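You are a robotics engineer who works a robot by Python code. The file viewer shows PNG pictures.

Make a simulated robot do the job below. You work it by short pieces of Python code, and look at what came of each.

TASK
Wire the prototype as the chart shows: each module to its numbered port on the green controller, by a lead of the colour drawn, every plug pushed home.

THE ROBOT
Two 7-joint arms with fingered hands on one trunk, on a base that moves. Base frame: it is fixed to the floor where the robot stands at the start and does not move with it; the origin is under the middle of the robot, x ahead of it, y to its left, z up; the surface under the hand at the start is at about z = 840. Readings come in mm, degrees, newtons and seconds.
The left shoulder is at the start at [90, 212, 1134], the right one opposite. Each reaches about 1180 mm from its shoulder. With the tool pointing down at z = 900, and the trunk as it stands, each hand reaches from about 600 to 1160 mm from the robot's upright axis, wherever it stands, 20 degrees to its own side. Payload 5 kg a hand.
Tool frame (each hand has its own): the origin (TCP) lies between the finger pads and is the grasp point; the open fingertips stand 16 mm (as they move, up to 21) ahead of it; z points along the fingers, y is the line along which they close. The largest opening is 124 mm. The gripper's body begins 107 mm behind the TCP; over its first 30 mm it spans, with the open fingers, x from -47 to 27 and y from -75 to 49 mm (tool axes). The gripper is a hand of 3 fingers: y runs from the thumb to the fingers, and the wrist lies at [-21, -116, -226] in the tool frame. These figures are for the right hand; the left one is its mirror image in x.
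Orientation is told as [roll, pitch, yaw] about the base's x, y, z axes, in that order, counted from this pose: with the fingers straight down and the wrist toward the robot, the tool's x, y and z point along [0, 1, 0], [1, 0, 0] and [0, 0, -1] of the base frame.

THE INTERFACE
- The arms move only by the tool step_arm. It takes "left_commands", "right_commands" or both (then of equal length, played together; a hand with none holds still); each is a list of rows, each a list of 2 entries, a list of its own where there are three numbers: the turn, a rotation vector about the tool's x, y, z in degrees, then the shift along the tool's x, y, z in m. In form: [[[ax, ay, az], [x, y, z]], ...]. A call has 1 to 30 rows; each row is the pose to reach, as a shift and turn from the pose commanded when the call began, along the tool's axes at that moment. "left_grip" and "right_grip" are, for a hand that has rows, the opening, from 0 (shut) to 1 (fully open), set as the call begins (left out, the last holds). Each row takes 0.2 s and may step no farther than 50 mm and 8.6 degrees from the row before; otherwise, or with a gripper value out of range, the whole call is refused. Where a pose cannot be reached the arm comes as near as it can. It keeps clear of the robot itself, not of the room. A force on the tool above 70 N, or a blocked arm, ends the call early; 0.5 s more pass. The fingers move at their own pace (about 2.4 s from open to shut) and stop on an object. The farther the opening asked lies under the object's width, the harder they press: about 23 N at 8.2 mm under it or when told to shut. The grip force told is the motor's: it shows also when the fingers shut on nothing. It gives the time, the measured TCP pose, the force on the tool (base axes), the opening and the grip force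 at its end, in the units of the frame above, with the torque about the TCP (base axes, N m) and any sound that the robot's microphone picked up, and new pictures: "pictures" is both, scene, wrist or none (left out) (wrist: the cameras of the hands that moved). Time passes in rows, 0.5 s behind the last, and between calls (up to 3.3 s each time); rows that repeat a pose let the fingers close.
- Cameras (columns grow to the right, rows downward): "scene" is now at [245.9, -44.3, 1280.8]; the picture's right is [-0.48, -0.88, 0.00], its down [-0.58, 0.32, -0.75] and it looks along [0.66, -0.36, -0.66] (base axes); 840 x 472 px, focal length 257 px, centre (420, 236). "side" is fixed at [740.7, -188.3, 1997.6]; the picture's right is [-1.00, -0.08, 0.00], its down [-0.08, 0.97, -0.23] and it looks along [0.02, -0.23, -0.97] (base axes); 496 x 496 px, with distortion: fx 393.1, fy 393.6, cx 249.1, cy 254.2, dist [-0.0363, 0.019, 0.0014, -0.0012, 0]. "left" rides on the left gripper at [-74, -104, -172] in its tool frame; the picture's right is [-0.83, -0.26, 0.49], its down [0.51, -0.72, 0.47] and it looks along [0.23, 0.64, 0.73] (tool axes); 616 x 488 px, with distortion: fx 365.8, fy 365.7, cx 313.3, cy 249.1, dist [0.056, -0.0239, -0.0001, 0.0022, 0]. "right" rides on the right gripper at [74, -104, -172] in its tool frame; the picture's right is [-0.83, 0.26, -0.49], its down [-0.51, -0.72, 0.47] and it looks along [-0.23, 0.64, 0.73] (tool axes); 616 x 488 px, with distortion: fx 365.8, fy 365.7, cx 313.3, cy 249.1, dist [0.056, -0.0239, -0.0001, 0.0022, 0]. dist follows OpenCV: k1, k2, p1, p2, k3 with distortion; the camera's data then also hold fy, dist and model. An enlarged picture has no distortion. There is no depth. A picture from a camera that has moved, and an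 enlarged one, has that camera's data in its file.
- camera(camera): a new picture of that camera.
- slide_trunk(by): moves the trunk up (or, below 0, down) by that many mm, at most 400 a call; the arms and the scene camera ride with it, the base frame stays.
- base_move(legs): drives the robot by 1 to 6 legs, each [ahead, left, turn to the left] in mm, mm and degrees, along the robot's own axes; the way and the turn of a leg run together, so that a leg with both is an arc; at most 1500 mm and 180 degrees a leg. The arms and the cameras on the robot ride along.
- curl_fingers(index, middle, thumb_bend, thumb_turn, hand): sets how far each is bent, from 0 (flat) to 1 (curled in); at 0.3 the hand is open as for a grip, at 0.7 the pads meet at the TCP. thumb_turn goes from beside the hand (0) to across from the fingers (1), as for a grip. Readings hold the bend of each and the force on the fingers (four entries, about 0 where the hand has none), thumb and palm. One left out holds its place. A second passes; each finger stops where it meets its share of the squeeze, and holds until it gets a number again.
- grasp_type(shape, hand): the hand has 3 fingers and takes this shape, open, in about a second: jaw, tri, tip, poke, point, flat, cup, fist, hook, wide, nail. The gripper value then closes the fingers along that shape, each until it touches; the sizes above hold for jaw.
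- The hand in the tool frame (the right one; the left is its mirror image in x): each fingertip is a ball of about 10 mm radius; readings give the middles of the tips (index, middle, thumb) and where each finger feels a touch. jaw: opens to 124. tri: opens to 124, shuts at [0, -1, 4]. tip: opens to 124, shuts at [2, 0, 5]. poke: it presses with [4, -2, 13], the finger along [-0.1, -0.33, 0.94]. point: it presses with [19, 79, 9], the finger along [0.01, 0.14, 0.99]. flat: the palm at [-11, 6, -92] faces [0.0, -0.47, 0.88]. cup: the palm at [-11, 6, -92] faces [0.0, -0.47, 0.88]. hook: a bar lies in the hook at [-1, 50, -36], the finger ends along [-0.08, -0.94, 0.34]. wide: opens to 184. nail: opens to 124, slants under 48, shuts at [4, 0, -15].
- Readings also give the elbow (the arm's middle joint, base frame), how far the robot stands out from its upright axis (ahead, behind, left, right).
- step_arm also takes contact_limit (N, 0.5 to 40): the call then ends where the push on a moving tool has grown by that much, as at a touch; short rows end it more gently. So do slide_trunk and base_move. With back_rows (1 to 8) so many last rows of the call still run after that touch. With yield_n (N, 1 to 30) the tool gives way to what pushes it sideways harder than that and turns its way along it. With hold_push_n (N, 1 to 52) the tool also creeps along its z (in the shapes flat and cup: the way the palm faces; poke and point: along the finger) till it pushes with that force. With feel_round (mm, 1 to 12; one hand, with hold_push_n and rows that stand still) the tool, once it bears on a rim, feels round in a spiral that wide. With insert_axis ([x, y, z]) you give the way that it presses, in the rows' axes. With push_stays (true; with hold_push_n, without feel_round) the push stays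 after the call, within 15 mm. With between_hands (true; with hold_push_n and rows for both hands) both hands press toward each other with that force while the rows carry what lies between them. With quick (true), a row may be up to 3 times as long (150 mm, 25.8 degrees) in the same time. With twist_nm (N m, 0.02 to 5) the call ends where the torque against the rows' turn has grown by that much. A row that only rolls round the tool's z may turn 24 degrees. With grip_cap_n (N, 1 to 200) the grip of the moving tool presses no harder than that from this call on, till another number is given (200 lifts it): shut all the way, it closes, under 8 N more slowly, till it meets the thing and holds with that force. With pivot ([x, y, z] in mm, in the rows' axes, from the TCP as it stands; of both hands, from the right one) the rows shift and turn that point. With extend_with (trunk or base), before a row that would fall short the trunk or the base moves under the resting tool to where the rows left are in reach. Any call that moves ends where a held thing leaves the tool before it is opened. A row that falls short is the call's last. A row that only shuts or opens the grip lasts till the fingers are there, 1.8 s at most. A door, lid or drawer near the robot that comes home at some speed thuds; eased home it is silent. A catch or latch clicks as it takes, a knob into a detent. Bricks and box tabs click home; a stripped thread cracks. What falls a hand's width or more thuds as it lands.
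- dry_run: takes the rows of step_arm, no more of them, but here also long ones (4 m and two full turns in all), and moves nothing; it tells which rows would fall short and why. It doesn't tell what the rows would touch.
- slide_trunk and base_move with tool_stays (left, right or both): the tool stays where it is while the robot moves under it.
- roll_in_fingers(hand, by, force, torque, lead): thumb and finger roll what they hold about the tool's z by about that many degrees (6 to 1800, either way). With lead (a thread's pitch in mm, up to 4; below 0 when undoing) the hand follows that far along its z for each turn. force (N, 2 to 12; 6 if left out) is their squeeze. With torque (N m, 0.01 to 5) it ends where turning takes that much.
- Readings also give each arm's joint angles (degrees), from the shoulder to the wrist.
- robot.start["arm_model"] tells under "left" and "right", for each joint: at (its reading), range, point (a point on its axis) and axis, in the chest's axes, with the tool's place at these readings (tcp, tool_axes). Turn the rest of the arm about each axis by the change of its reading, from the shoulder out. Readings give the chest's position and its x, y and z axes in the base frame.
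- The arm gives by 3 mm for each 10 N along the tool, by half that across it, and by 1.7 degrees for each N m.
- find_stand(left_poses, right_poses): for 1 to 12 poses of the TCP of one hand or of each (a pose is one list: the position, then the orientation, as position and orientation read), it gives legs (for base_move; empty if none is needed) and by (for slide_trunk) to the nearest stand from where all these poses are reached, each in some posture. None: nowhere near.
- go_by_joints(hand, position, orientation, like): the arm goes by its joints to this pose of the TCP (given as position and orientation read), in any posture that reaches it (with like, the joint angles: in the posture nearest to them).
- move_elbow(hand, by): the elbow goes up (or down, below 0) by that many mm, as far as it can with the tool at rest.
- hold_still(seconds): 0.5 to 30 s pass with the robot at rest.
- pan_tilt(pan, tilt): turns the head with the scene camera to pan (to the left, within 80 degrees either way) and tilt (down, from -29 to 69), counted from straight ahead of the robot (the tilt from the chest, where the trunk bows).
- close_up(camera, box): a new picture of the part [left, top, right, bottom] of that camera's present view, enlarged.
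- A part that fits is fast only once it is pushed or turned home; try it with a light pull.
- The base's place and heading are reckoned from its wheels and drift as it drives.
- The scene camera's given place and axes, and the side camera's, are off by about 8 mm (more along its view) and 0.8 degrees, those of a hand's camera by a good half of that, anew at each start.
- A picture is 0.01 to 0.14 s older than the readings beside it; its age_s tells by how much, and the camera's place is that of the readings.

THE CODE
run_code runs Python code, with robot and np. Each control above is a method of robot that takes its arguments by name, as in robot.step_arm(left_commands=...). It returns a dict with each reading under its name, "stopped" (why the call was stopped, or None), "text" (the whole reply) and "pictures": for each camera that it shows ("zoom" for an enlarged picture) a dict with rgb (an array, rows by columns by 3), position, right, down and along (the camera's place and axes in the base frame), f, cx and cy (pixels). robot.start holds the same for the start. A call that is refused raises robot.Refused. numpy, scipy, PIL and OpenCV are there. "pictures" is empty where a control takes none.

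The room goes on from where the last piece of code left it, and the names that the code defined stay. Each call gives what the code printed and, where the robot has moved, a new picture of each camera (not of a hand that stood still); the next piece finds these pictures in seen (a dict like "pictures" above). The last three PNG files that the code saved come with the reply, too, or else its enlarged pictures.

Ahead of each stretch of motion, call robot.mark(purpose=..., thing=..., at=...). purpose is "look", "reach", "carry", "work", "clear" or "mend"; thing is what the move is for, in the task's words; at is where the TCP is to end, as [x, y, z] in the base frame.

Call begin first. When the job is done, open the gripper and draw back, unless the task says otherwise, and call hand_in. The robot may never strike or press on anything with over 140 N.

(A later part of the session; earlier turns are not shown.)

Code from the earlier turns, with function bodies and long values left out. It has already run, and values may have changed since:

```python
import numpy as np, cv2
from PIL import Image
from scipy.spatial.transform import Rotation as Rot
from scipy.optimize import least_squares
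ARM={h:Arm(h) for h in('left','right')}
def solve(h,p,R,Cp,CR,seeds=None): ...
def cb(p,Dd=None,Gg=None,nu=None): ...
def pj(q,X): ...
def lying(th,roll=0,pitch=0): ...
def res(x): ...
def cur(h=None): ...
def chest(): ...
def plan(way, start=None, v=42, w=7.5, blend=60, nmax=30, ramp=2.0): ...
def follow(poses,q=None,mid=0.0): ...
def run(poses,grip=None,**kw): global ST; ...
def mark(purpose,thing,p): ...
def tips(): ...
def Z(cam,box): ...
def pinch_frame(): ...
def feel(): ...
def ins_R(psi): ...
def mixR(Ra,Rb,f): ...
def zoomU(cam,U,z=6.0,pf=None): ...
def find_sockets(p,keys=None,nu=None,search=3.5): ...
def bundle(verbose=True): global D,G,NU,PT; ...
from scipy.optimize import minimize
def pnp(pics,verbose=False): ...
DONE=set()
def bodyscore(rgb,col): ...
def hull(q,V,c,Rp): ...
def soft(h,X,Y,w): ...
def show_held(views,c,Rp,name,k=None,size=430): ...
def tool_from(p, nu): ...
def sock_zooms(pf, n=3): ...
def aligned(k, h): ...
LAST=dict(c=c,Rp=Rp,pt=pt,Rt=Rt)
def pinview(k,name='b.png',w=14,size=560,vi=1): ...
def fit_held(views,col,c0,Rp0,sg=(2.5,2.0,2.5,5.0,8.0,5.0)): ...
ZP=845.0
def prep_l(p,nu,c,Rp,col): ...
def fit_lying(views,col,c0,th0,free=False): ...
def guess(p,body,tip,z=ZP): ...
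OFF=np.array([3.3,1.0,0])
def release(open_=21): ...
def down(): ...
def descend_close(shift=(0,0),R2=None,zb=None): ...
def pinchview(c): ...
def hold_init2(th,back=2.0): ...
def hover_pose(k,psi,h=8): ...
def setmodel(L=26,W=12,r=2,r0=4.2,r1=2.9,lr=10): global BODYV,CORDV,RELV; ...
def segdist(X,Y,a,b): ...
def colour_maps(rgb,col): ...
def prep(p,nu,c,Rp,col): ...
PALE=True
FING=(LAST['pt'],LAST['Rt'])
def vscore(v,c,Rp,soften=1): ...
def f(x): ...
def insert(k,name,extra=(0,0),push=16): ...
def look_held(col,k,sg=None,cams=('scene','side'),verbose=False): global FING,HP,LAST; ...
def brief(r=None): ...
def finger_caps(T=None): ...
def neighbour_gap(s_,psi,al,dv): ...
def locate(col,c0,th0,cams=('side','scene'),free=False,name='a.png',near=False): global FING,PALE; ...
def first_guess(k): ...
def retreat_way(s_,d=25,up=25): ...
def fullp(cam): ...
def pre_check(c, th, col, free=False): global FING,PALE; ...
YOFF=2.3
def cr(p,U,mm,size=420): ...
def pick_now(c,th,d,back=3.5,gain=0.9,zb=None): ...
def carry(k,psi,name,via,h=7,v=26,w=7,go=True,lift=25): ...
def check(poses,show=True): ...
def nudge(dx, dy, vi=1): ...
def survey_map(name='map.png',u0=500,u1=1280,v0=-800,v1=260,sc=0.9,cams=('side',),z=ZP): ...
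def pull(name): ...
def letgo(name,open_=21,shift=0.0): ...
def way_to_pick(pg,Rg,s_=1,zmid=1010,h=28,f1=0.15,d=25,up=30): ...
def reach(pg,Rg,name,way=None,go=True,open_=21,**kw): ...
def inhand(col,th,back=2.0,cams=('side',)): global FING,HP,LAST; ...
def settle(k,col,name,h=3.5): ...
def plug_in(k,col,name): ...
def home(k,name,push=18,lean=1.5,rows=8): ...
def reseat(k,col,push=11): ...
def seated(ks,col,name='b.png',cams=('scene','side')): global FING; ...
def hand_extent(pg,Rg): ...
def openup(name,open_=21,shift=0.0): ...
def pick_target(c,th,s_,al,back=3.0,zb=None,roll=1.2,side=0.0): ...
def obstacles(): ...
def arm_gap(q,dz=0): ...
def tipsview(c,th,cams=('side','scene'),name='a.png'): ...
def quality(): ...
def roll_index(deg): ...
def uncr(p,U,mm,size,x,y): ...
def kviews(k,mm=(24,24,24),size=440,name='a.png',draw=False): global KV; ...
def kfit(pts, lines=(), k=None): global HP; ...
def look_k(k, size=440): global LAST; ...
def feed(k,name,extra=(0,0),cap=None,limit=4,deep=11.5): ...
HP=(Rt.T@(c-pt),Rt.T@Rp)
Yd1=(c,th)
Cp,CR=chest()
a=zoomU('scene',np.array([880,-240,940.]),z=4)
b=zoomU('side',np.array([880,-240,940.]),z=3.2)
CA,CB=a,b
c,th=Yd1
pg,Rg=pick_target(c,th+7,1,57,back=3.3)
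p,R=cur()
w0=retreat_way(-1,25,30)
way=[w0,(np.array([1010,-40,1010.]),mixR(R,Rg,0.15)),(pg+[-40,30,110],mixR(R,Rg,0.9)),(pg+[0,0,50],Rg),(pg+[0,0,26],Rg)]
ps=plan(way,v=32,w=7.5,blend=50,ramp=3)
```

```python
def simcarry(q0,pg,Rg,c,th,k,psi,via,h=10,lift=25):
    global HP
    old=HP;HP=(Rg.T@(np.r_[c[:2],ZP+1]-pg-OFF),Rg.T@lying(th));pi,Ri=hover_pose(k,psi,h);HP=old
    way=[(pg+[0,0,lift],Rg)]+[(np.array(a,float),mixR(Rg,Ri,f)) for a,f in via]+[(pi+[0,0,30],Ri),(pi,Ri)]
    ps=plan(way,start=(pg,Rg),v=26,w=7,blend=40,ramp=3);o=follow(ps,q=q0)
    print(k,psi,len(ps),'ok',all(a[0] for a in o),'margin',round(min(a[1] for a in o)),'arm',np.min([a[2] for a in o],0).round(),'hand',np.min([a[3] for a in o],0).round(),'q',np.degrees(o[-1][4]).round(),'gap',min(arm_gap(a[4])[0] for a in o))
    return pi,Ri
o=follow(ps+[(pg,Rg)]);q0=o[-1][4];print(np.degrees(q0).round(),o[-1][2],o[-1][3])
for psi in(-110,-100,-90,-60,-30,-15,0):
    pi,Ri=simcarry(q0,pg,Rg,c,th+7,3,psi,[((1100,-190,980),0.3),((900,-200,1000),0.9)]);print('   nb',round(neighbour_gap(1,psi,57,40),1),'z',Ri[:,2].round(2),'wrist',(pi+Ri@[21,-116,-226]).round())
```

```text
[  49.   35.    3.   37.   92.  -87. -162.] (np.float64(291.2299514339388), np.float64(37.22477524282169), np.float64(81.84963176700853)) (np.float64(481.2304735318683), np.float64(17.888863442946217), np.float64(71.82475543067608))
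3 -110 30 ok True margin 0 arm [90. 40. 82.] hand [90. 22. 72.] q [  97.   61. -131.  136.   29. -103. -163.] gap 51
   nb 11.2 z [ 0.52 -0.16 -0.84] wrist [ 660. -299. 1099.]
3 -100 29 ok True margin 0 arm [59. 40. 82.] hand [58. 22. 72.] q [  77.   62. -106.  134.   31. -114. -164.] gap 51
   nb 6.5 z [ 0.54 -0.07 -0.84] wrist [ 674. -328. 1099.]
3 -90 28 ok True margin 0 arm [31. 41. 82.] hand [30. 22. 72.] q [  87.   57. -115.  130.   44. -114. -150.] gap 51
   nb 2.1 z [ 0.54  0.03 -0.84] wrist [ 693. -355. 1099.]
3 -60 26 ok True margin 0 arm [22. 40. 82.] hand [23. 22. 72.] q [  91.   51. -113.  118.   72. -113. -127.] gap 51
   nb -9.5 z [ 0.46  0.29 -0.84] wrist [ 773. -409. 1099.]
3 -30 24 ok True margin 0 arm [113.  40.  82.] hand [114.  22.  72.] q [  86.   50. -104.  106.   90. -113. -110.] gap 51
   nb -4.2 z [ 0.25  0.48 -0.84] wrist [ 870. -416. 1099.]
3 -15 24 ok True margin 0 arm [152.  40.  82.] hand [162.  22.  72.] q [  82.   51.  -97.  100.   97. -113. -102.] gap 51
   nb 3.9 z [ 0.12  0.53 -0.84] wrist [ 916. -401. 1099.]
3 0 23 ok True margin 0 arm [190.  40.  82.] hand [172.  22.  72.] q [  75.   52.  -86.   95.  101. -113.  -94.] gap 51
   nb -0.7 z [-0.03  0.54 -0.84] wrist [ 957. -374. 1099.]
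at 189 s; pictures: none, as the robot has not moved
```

```python
def simcarry(q0,pg,Rg,c,th,k,psi,via,h=10,lift=25):
    global HP
    old=HP;Rp=Rg.T@lying(th)
    if Rp[1,1]<0: Rp=Rp@np.diag([1,-1,-1.])
    HP=(Rg.T@(np.r_[c[:2],ZP+1]-pg-OFF),Rp);pi,Ri=hover_pose(k,psi,h);HP=old
    way=[(pg+[0,0,lift],Rg)]+[(np.array(a,float),mixR(Rg,Ri,f)) for a,f in via]+[(pi+[0,0,30],Ri),(pi,Ri)]
    ps=plan(way,start=(pg,Rg),v=26,w=7,blend=40,ramp=3);o=follow(ps,q=q0)
    print(k,psi,len(ps),'ok',all(a[0] for a in o),'margin',round(min(a[1] for a in o)),'arm',np.min([a[2] for a in o],0).round(),'hand',np.min([a[3] for a in o],0).round(),'q',np.degrees(o[-1][4]).round(),'gap',min(arm_gap(a[4])[0] for a in o))
    return pi,Ri
for psi in(-130,-120,-110,-100,-90,-30,-15,0):
    pi,Ri=simcarry(q0,pg,Rg,c,th+7,3,psi,[((1100,-190,980),0.3),((900,-200,1000),0.9)]);print('   nb',round(neighbour_gap(1,psi,57,40),1),'z',Ri[:,2].round(2),'wrist',(pi+Ri@[21,-116,-226]).round(),'cam',(pi+Ri@[-74,-104,-172]).round())
# the port-2 cord in space
qa,qb=cb(CA),cb(CB)
def tri2(pa,pb):
    f=lambda X:np.r_[pj(qa,X)[0][0]-pa,pj(qb,X)[0][0]-pb];s=least_squares(f,np.array([850,-240,950.]));return s.x.round(0),s.fun.round(1)
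ca=np.array([(344,277),(370,265),(400,246),(430,224),(460,197),(480,172),(486,159)],float);cbb=np.array([(280,324),(293,310),(297,285),(293,255),(283,222),(272,195),(268,175),(275,165)],float)
from scipy.interpolate import interp1d
fb=interp1d(np.arange(len(cbb)),cbb,axis=0)
for pa in ca:
    print(min((tri2(pa,fb(t)) for t in np.linspace(0,len(cbb)-1,50)),key=lambda r:np.abs(r[1]).sum()))
```

```text
3 -130 22 ok True margin 1 arm [292.  40.  82.] hand [215.  22.  72.] q [  42.   51.  -35.   88.  101. -112.  -62.] gap 51
   nb 15.0 z [-0.43  0.33 -0.84] wrist [1022. -230. 1099.] cam [ 927. -175. 1105.]
3 -120 22 ok True margin 2 arm [292.  40.  82.] hand [225.  22.  72.] q [  36.   49.  -24.   89.   99. -111.  -55.] gap 51
   nb 12.8 z [-0.48  0.25 -0.84] wrist [1019. -198. 1099.] cam [ 916. -160. 1105.]
3 -110 22 ok True margin 1 arm [292.  40.  82.] hand [235.  22.  72.] q [  29.   45.  -12.   90.   95. -111.  -48.] gap 51
   nb 11.2 z [-0.52  0.16 -0.84] wrist [1010. -166. 1099.] cam [ 902. -147. 1105.]
3 -100 22 ok True margin 7 arm [292.  40.  82.] hand [245.  22.  72.] q [  25.   46.   -7.   92.   96. -105.  -43.] gap 51
   nb 6.5 z [-0.54  0.07 -0.84] wrist [ 996. -137. 1099.] cam [ 886. -137. 1105.]
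3 -90 22 ok True margin 10 arm [292.  41.  82.] hand [255.  22.  72.] q [ 20.  46.  -2.  95.  95. -99. -36.] gap 51
   nb 2.1 z [-0.54 -0.03 -0.84] wrist [ 977. -110. 1099.] cam [ 869. -130. 1105.]
3 -30 25 ok True margin 10 arm [292.  40.  82.] hand [274.  22.  72.] q [ -7.  34.  24. 118.  70. -71.   8.] gap 51
   nb -4.2 z [-0.25 -0.48 -0.84] wrist [ 800.  -49. 1099.] cam [ 763. -152. 1105.]
3 -15 26 ok True margin 10 arm [292.  40.  82.] hand [249.  22.  72.] q [ -9.  26.  27. 125.  56. -70.  20.] gap 51
   nb 3.9 z [-0.12 -0.53 -0.84] wrist [ 754.  -64. 1099.] cam [ 744. -173. 1105.]
3 0 27 ok True margin 10 arm [292.  41.  82.] hand [222.  22.  72.] q [ -8.  15.  29. 130.  40. -73.  29.] gap 51
   nb -0.7 z [ 0.03 -0.54 -0.84] wrist [ 713.  -91. 1099.] cam [ 732. -199. 1105.]
(array([ 828., -195.,  941.]), array([-0.3,  0.1, -0.1, -0.4]))
(array([ 827., -216.,  961.]), array([-0.3,  0.1, -0.1, -0.3]))
(array([ 837., -236.,  976.]), array([-0.3,  0.1, -0.1, -0.4]))
(array([ 850., -254.,  989.]), array([-0.9,  0.4, -0.3, -1.1]))
(array([ 867., -272., 1004.]), array([ 0.1, -0. ,  0. ,  0.1]))
(array([ 876., -284., 1024.]), array([ 0.3, -0.1,  0.1,  0.3]))
(array([ 872., -288., 1042.]), array([ 0., -0.,  0.,  0.]))
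at 189 s; pictures: none, as the robot has not moved
```

```python
openup('yellow plug in KNOB')
c,th=Yd1
pg,Rg=pick_target(c,th+7,1,57,back=3.3)
p,R=cur();w0=retreat_way(-1,25,30)
way=[w0,(np.array([1005,-45,1020.]),mixR(R,Rg,0.15)),(pg+[-40,30,115],mixR(R,Rg,0.9)),(pg+[0,0,50],Rg),(pg+[0,0,26],Rg)]
reach(pg,Rg,'other plug of the KNOB lead',way=way)
c,th,d=pre_check(c,th,'Y');seated(['knob'],'Y')
```

```text
t 189.8 stop:  | tcp [953.8 -24.3 894.5] F [ 0.1 -0.8  0.6] w 22.0 gf 0.1 | q [-1, 38, 36, 93, 93, -84, -119] elbow [ 445.  109. 1002.]
18 rows; model ok True margin 14 arm clr(chart,table,wall) [298.  57.  82.] hand clr [435.  14.  72.] end q [  48.   36.    4.   42.   93.  -87. -158.] elbow [ 714.  -44. 1075.]
dry: every row is in reach
t 194.0 stop:  | tcp [1203.7 -205.7  880.9] F [-0.4  0.5  0.1] w 18.9 gf 0.0 | q [48, 36, 5, 42, 92, -87, -158] elbow [ 716.  -44. 1071.]
plug moved [22.9  9.3  0. ] -17.7 | pinch from plug centre (along, across, up) [ -4.  -29.7  37.7] | view shift [-0.5  0.7 -4.2] | by reading [ -5.  -24.3  32.5]
knob gap under the body 0.27 tilt [1.  1.1] yaw 58 score 103
at 194 s; pictures: scene, left, side, a.png, b.png
```

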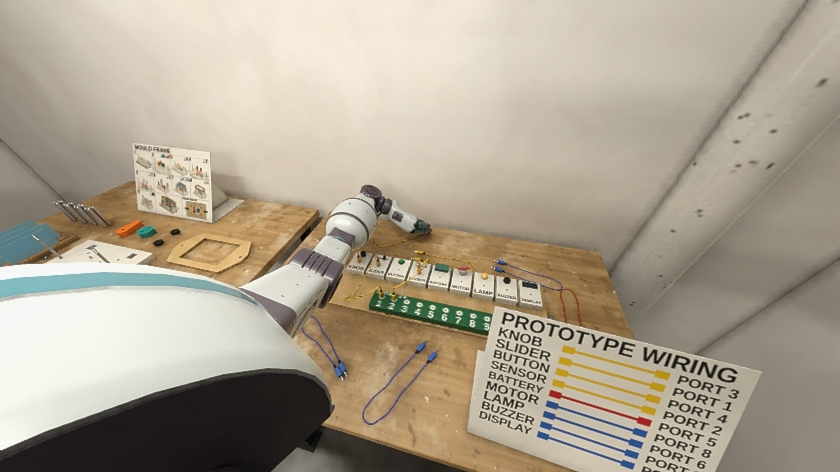

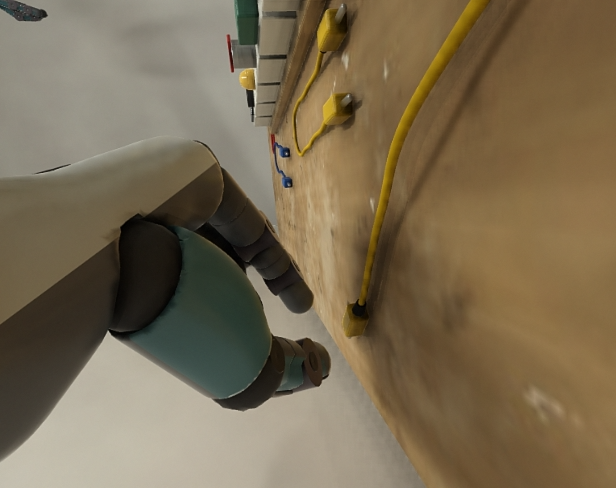

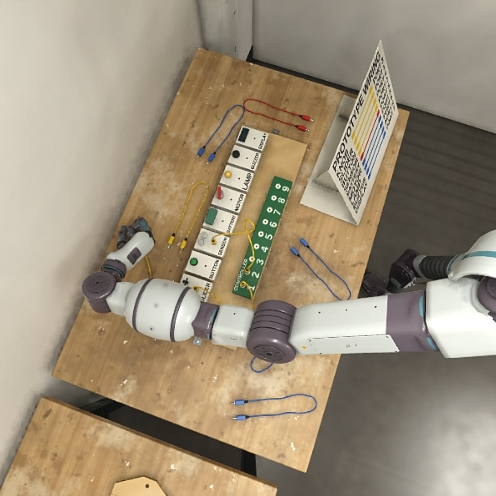

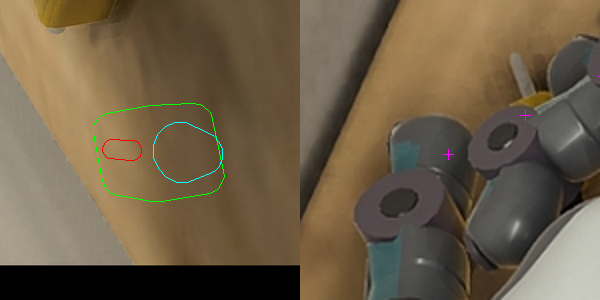

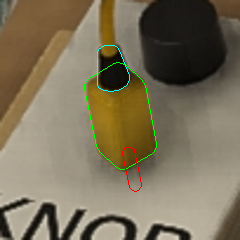

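```python
c,th=Yd1
d=tipsview(c,th,name='b.png')
def hand_check(c,th,col,name='a.png',z=3.5):
    # where the plug shows in the hand view against its known place
    global FING,PALE
    a=zoomU('left',c,z=z);pt,Rt=tool_from(a,np.zeros(6));FING=(pt,Rt);PALE=False;Rp=lying(th)
    v=prep_l(a,np.zeros(6),c,Rp,col);q=v['q'];PALE=True
    f=lambda y,so:-vscore(v,c+y[0]*q['right']+y[1]*q['down'],Rp,so)+0.3*(y@y)
    y=np.zeros(2)
    for so in(8,3,1): y=minimize(lambda y:f(y,so),y,method='Nelder-Mead',options=dict(initial_simplex=y+np.array([[0,0],[1,0],[0,1.]]),xatol=0.05,fatol=0.1)).x
    sh=y[0]*q['right']+y[1]*q['down'];m,Rq=pinch_frame();g=pt+Rt@(m+[0,YOFF,0])-sh;Lm=lying(th);d=Lm.T@(g-c)
    print('pinch from plug centre (along, across, up)',d.round(1),'| view shift',(Lm.T@sh).round(1),'| by reading',(Lm.T@(cur()[0]+OFF+cur()[1]@m-c)).round(1))
    show_held([(a,np.zeros(6))],c+sh,Rp,name,size=400);return d
d=hand_check(c,th,'Y')
```

```text
by reading (along, across, up) [-4.1  1.7 32.5]
pinch from plug centre (along, across, up) [-3.4 -0.  31.8] | view shift [-1.6 -2.9  1.7] | by reading [-4.1  1.7 32.5]
at 194 s; pictures: b.png, a.png
```

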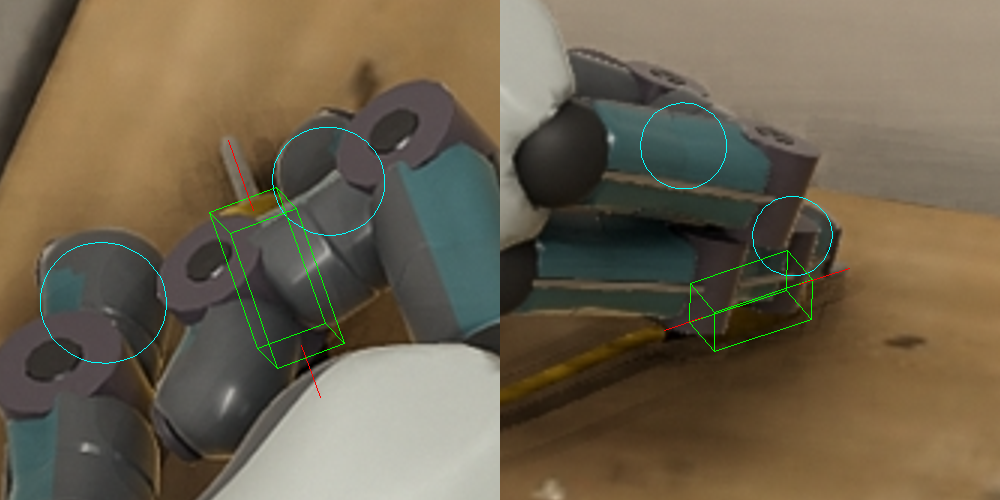

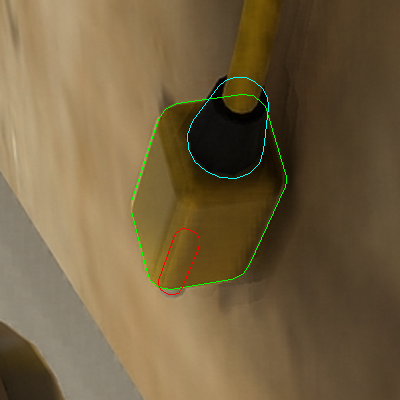

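```python
d=np.array([-3.7,0.5,32])
mark('reach','other plug of the KNOB lead',pg)
ok=pick_now(c,th,d,back=3.3);quality()
```

```text
t 197.0 stop: stopped in row 13 (left hand): the force on the tool changed by as much as  | tcp [1202.8 -207.9  853.8] F [ 0.9 -0.6  1.5] w 19.9 gf 0.1 | q [49, 35, 4, 37, 91, -87, -162] elbow [ 722.  -55. 1078.]
tips [[-1.5, 19.8, 5.1], [12.5, -5.1, -56.5], [0.7, -20.9, 4.3]] z [np.float64(850.9), np.float64(850.8)] forces [0.0, 0.1, 0.0, 0.0, 1.8, 0.0] touch [None, None, [-4.1, -25.4, 17.1]]
t 199.2 stop:  | tcp [1204.3 -207.5  855. ] F [ 0.2  0.2 -0.3] w 3.4 gf 10.6 | q [49, 35, 4, 37, 91, -87, -162] elbow [ 722.  -55. 1078.]
tips [[-4.0, 10.6, 5.6], [13.5, -4.6, -70.3], [2.7, -13.7, 2.8]] z [np.float64(849.2), np.float64(854.9)] forces [11.3, 0.0, 0.0, 0.1, 11.0, 0.0] touch [[-2.6, 4.7, 5.7], None, [1.9, -7.9, 3.8]]
held False
touches below the pinch line [ 0.6 -0.5] pinch height 852.1
at 199 s; pictures: scene, left, side, a.png
```

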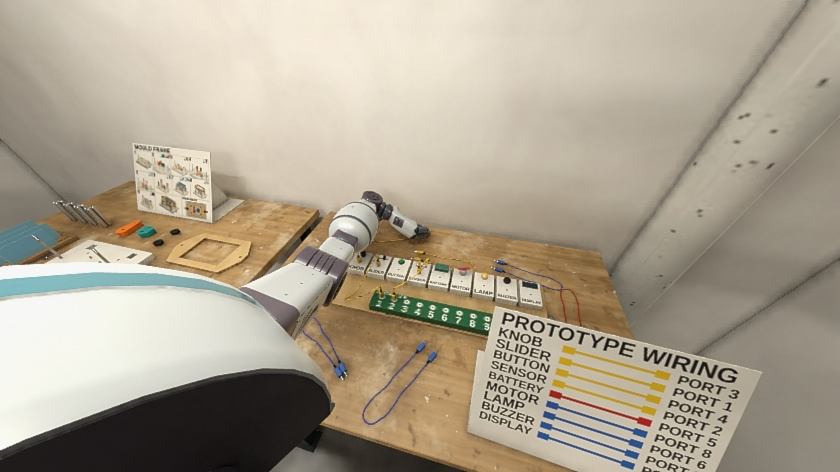

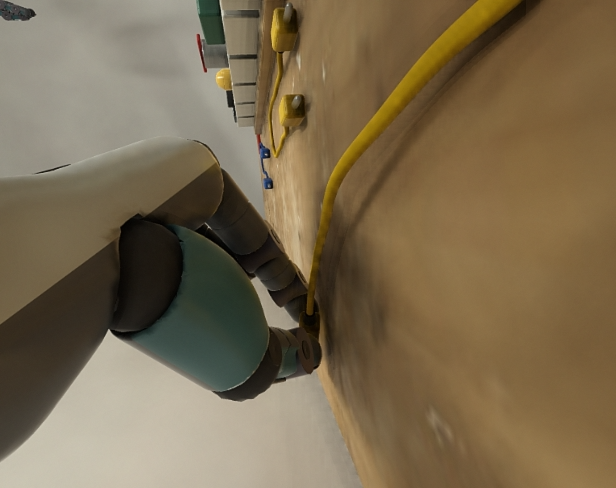

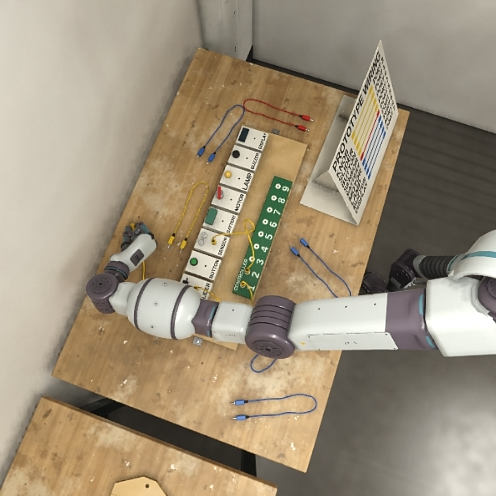

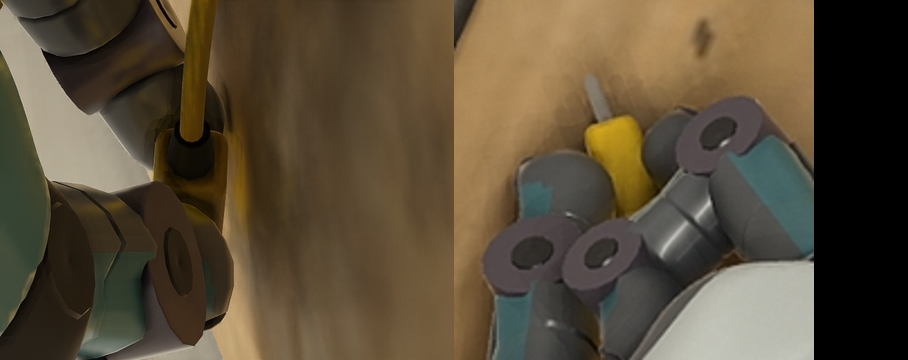

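```python
inhand('Y',th+4,back=3.3)
a=Z('left',[275,295,355,358]);Image.fromarray(np.clip((a['rgb']/255.)**0.7*290,0,255).astype(np.uint8)).save('b.png')
b=zoomU('scene',c+[0,0,10]);Image.fromarray(b['rgb']).save('c.png')
```

```text
change [  0.9  -0.8   2.4  11.2 -13.7  -0.9] centre [1211.1 -211.4  846.2] index [-6.1 11.6 -8.2] thumb [ -5.1 -13.3  -3.4] roll -23.3 pitch -12.5
at 199 s; pictures: a.png, b.png, c.png
```

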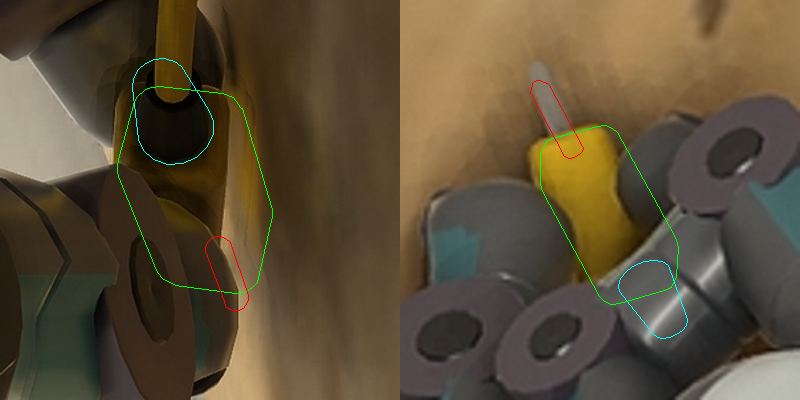

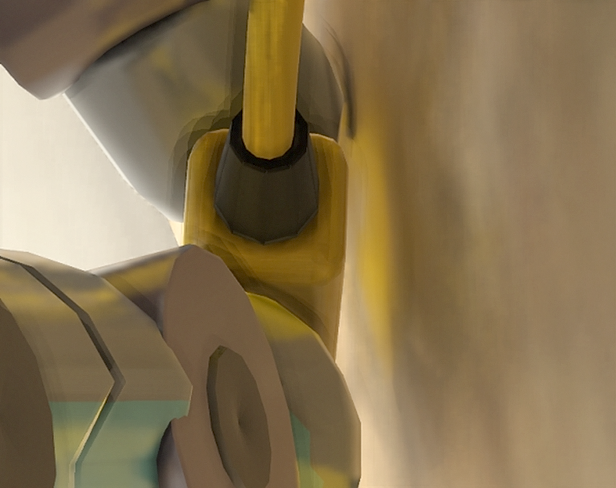

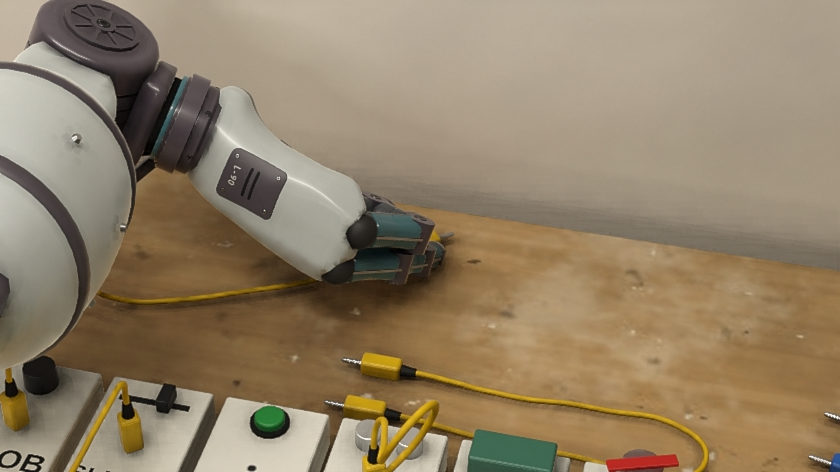

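```python
def inhand2(col,th,back=3.0,cams=('side','scene'),pitches=(-12,0,12,24),belows=(0,4),name='a.png'):
    global HP,FING,LAST
    hz=Z('left',[245,265,395,384]);pt,Rt=tool_from(hz,np.zeros(6));FING=(pt,Rt);h0=hold_init2(th,back);c0=pt+Rt@h0[0]
    views=[(hz,np.zeros(6))]+[(zoomU(cam,c0),np.zeros(6)) for cam in cams];res=[]
    T=tips()+[0,YOFF,0];g=pt+Rt@((T[0]+T[2])/2);Rp0=Rt@h0[1];up=Rp0[:,2]*np.sign(Rp0[2,2]);ax=np.cross(Rp0[:,0],up)
    for pi_ in pitches:
        for bl in belows:
            dR=Rot.from_rotvec(np.radians(pi_)*ax).as_matrix();Rp=dR@Rp0;c=g+dR@(back*Rp0[:,0]-bl*up)
            c,Rp,x,V=fit_held(views,col,c,Rp);res.append((sum(vscore(v,c,Rp) for v in V),c,Rp))
    res.sort(key=lambda r:-r[0]);print([(round(r[0]),round(float(np.degrees(r[2][2,0])))) for r in res])
    _,c,Rp=res[0];HP=(Rt.T@(c-pt),Rt.T@Rp);LAST=dict(c=c,Rp=Rp,pt=pt,Rt=Rt,views=views)
    print('centre',c.round(1),'index',(HP[1].T@(T[0]-HP[0])).round(1),'thumb',(HP[1].T@(T[2]-HP[0])).round(1),'roll',np.degrees(Rp[2,1]).round(1),'pitch',np.degrees(Rp[2,0]).round(1),'pin to tool z',np.degrees(np.arccos(HP[1][2,0])).round(1))
    show_held(views,c,Rp,name,size=400)
inhand2('Y',th+4)
```

```text
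[(287, -3), (285, -3), (285, -7), (285, -10), (285, -3), (285, -2), (284, -10), (284, -10)]
centre [1209.9 -209.9  849.2] index [-2.5 14.2 -3.8] thumb [ -2.3 -11.2  -4.3] roll -11.8 pitch -2.6 pin to tool z 30.4
at 199 s; pictures: a.png
```

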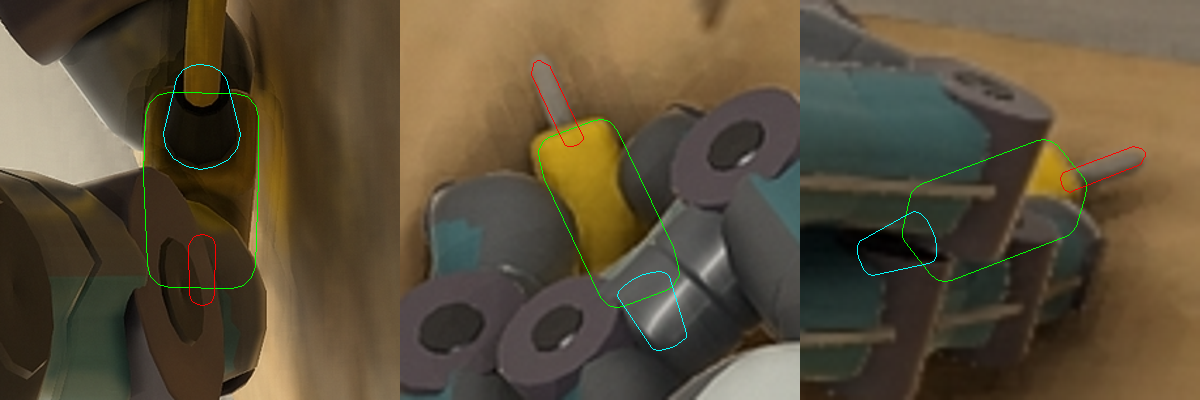

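```python
def carry2(k,psi,name,via,rel=(),h=10,v=26,w=7,go=True,lift=25,**kw):
    p,R=cur();pi,Ri=hover_pose(k,psi,h)
    way=[(p+[0,0,lift],R)]+[(np.array(a,float),mixR(R,Ri,f)) for a,f in via]+[(pi+np.array(a,float),Ri) for a in rel]+[(pi,Ri)]
    ps=plan(way,v=v,w=w,blend=40,ramp=3);r=check(ps);print('arm gap',min(arm_gap(a[4])[0] for a in follow(ps)))
    if go and 'every row is in reach' in r['text']:
        mark('carry',name,pi);run(ps,**kw);feel();return True
    return False
if carry2(3,-100,'yellow KNOB lead to port 3',[((1110,-185,990),0.3),((870,-200,1045),0.85)],rel=[(-32,2,85),(-22,0,25)]):
    look_held('Y',3);pinview(3,size=420)
```

```text
26 rows; model ok True margin 10 arm clr(chart,table,wall) [292.  40.  81.] hand clr [214.  23.  70.] end q [ 18.  45.   0.  98.  92. -99. -35.] elbow [ 572.   83. 1034.]
dry: every row is in reach
arm gap 51
t 204.8 stop:  | tcp [ 841.8 -235.4  920. ] F [-1.3 -0.1  0. ] w 2.1 gf 10.2 | q [18, 49, -4, 98, 95, -95, -35] elbow [ 581.   99. 1053.]
tips [[-4.0, 10.6, 5.6], [13.3, -2.9, -71.0], [4.6, -14.7, 2.7]] z [np.float64(916.9), np.float64(915.7)] forces [12.6, 0.0, 0.0, 0.0, 12.6, 0.0] touch [[-2.2, 4.8, 5.3], None, [2.2, -6.9, 3.9]]
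fit change [ 0.7  1.3 -0.4 -0.1  1.6  2.4] | tip-socket [ 1.79 -4.12 11.  ] | tilt u,v deg [ 1.  -2.8] | rel pinch [2.8 2.7 3.8] | vis-read [1.9 1.6 1. ]
px per mm 15.529420574917907
at 205 s; pictures: scene, left, side, a.png, b.png
```

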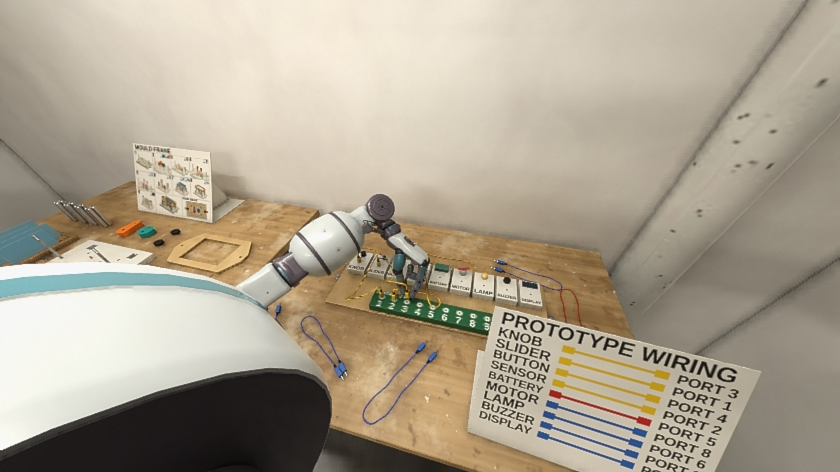

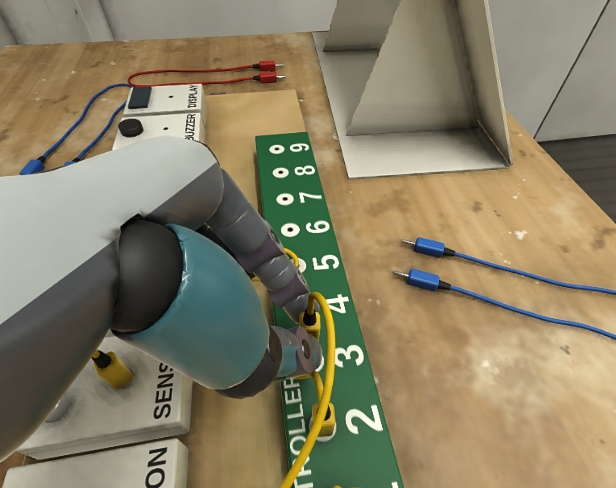

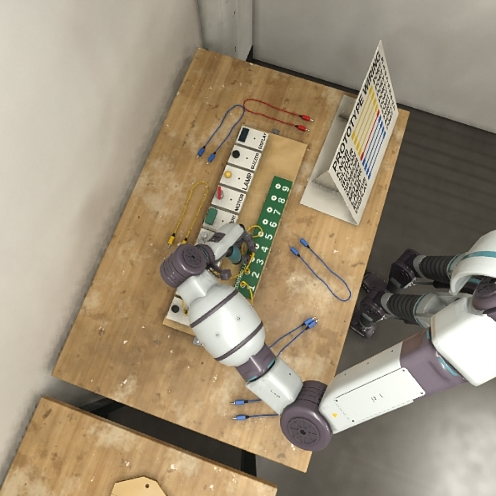

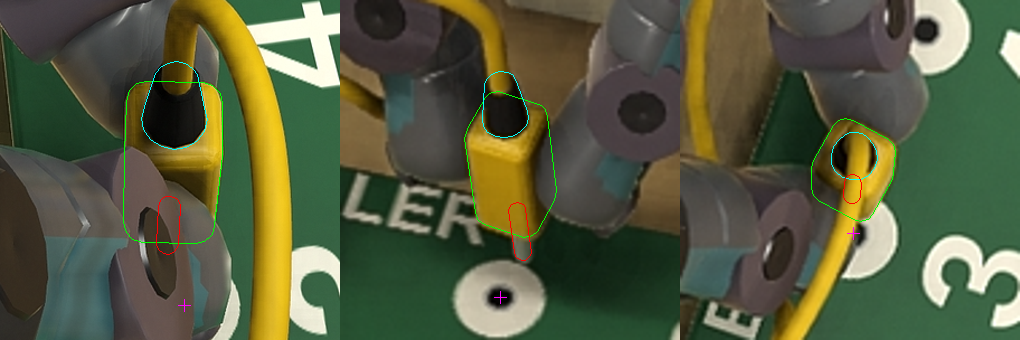

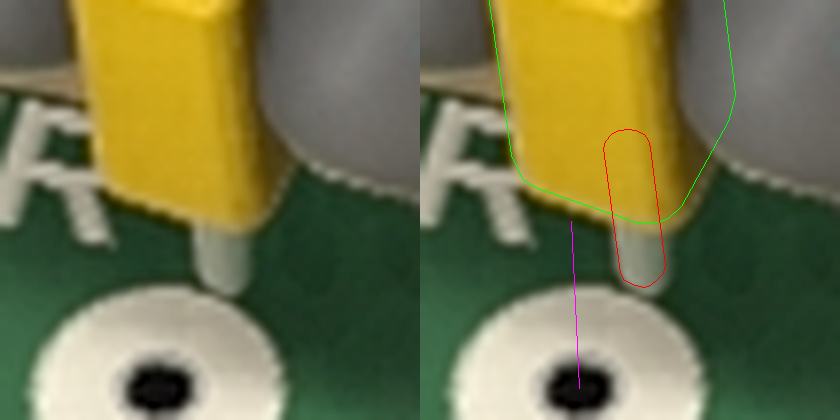

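```python
nudge(0.1,0.4)
settle(3,'Y','yellow KNOB lead to port 3',h=3.5);pinview(3,size=420)
```

```text
tip moved by [-0.22 -0.15  0.  ] tilt [ 0.8 -3. ]
t 206.0 stop:  | tcp [ 840.3 -231.3  912.7] F [-0.8 -0.5  0. ] w 2.1 gf 10.5 | q [19, 49, -5, 98, 94, -96, -33] elbow [ 581.  100. 1058.]
fit change [-0.5 -0.3 -0.1 -0.4  0.1 -0.4] | tip-socket [0.16 0.8  3.34] | tilt u,v deg [0.3 0.5] | rel pinch [2.2 2.3 3.7] | vis-read [2.2 0.2 0.1]
px per mm 11.0262870639173
px per mm 15.436801889484222
at 206 s; pictures: scene, left, side, a.png, b.png
```

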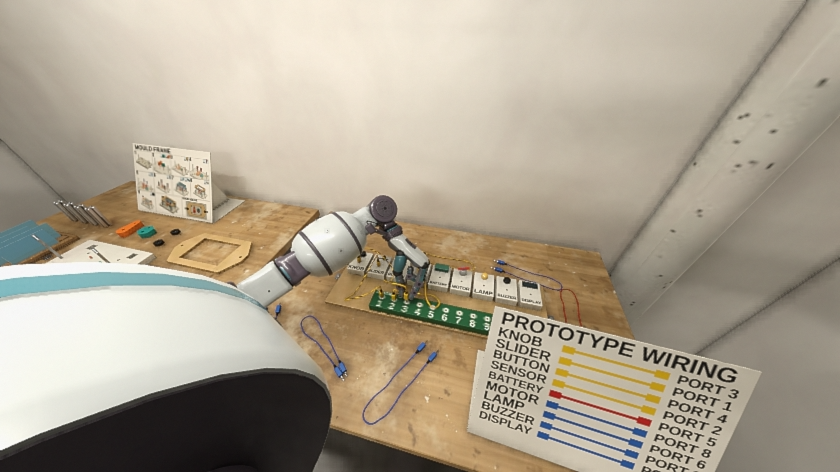

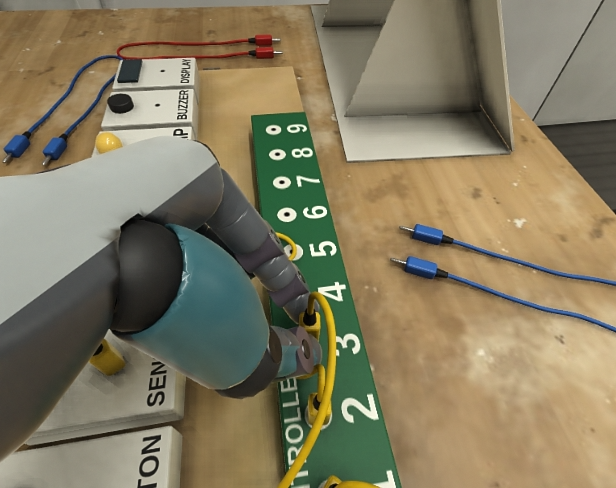

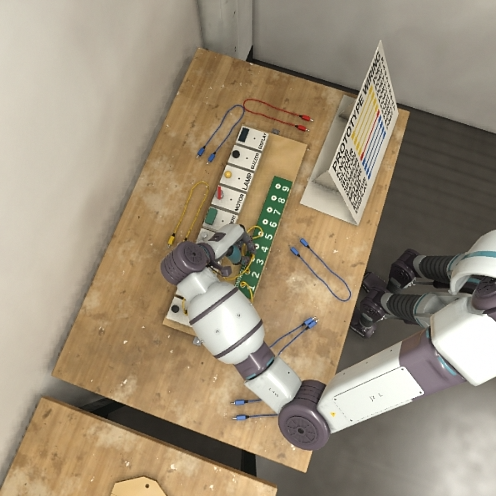

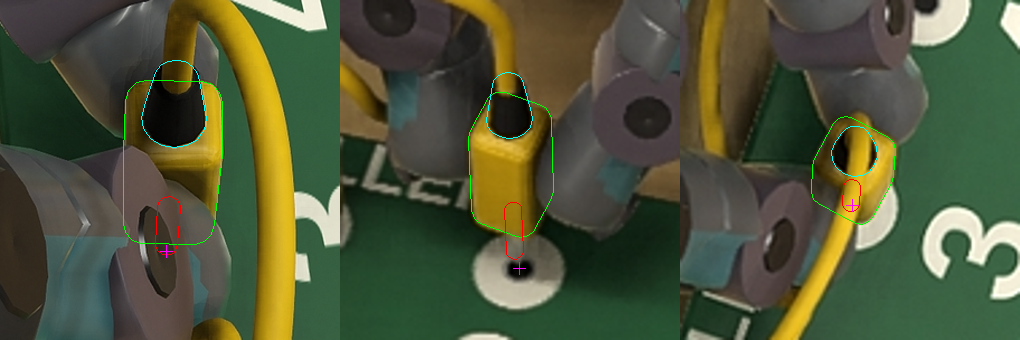

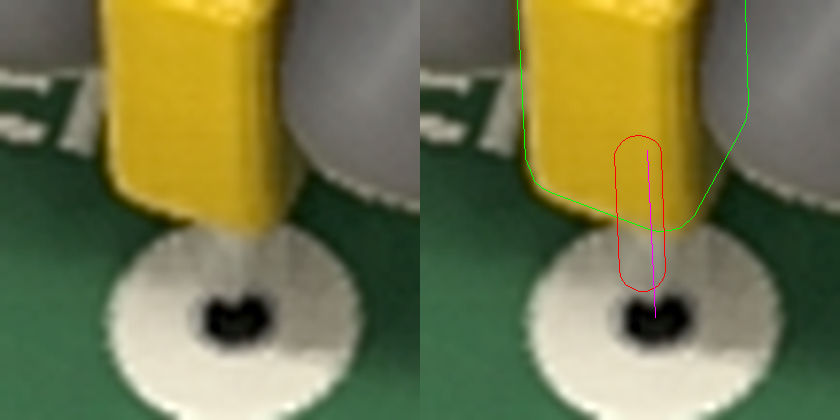

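```python
nudge(0.35,0.6)
if feed(3,'yellow plug into port 3'):
    snap=home(3,'yellow plug into port 3')
look_held('Y',3)
```

```text
tip moved by [-0.29 -0.49 -0.  ] tilt [-0. -0.]
t 208.8 stop: stopped in row 11 (left hand): the force on the tool changed by as much as  | tcp [ 838.8 -232.1  906.6] F [-0.7 -0.3 -1.6] w 0.2 gf 10.4 | q [19, 49, -6, 97, 93, -95, -34] elbow [ 585.   98. 1057.]
depth about 2.8
fit change [ 0.8 -0.1  0.7 -1.7  1.4  0.8] | tip-socket [-0.11  0.86 -5.43] | tilt u,v deg [ 1.6 -0.5] | rel pinch [2.1 1.5 4.2] | vis-read [ 3.3  1.3 -1.8]
at 209 s; pictures: scene, left, side, a.png
```

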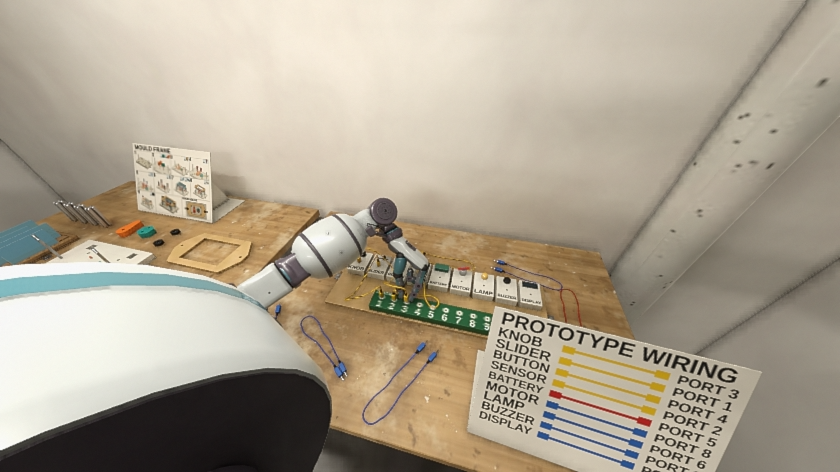

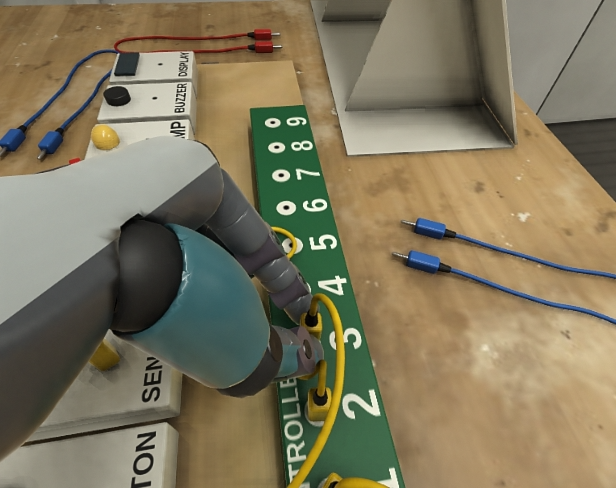

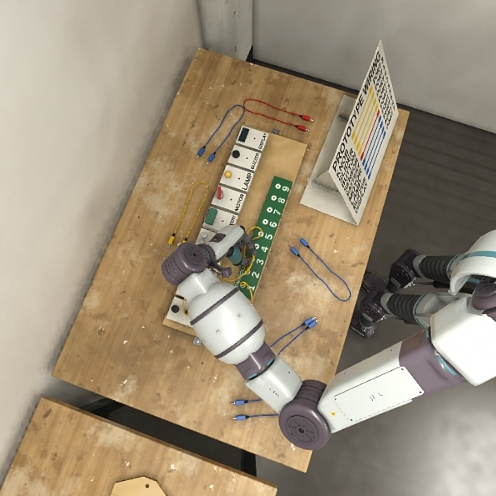

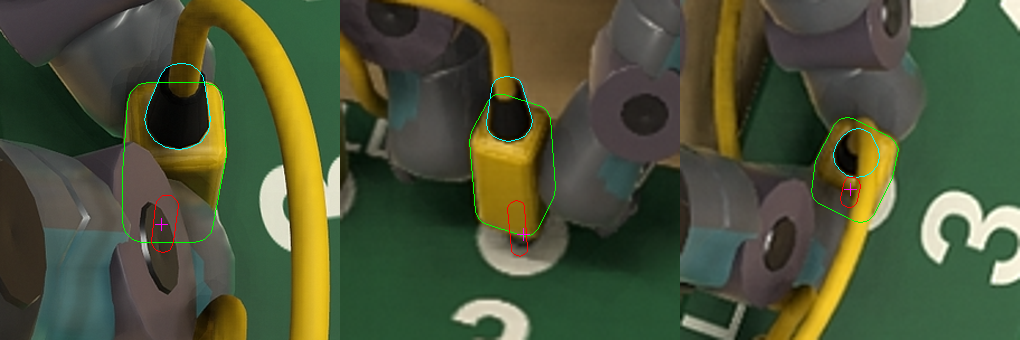

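```python
snap=home(3,'yellow plug into port 3',lean=1.0)
look_held('Y',3)
```

```text
t 210.8 stop:  | tcp [ 839.2 -233.   894.9] F [ 1.1 -0.9 18.1] w 0.2 gf 23.2 | q [19, 49, -6, 96, 93, -95, -35] elbow [ 580.   97. 1049.]
    heard: snap
pressed 11.7 snap True
tips [[-2.9, 10.2, 6.3], [11.6, -2.9, -70.8], [3.8, -13.5, 3.8]] z [np.float64(890.2), np.float64(890.8)] forces [30.0, 0.0, 0.0, 0.0, 29.9, 0.0] touch [[-0.9, 4.0, 4.2], None, [3.1, -8.1, 3.9]]
fit change [-1.3 -0.4 -1.1  3.6 -1.9  0.3] | tip-socket [  0.04   0.65 -13.17] | tilt u,v deg [-0.3 -0.4] | rel pinch [0.8 1.4 3.1] | vis-read [2.9 1.7 0.8]
at 211 s; pictures: scene, left, side, a.png
```

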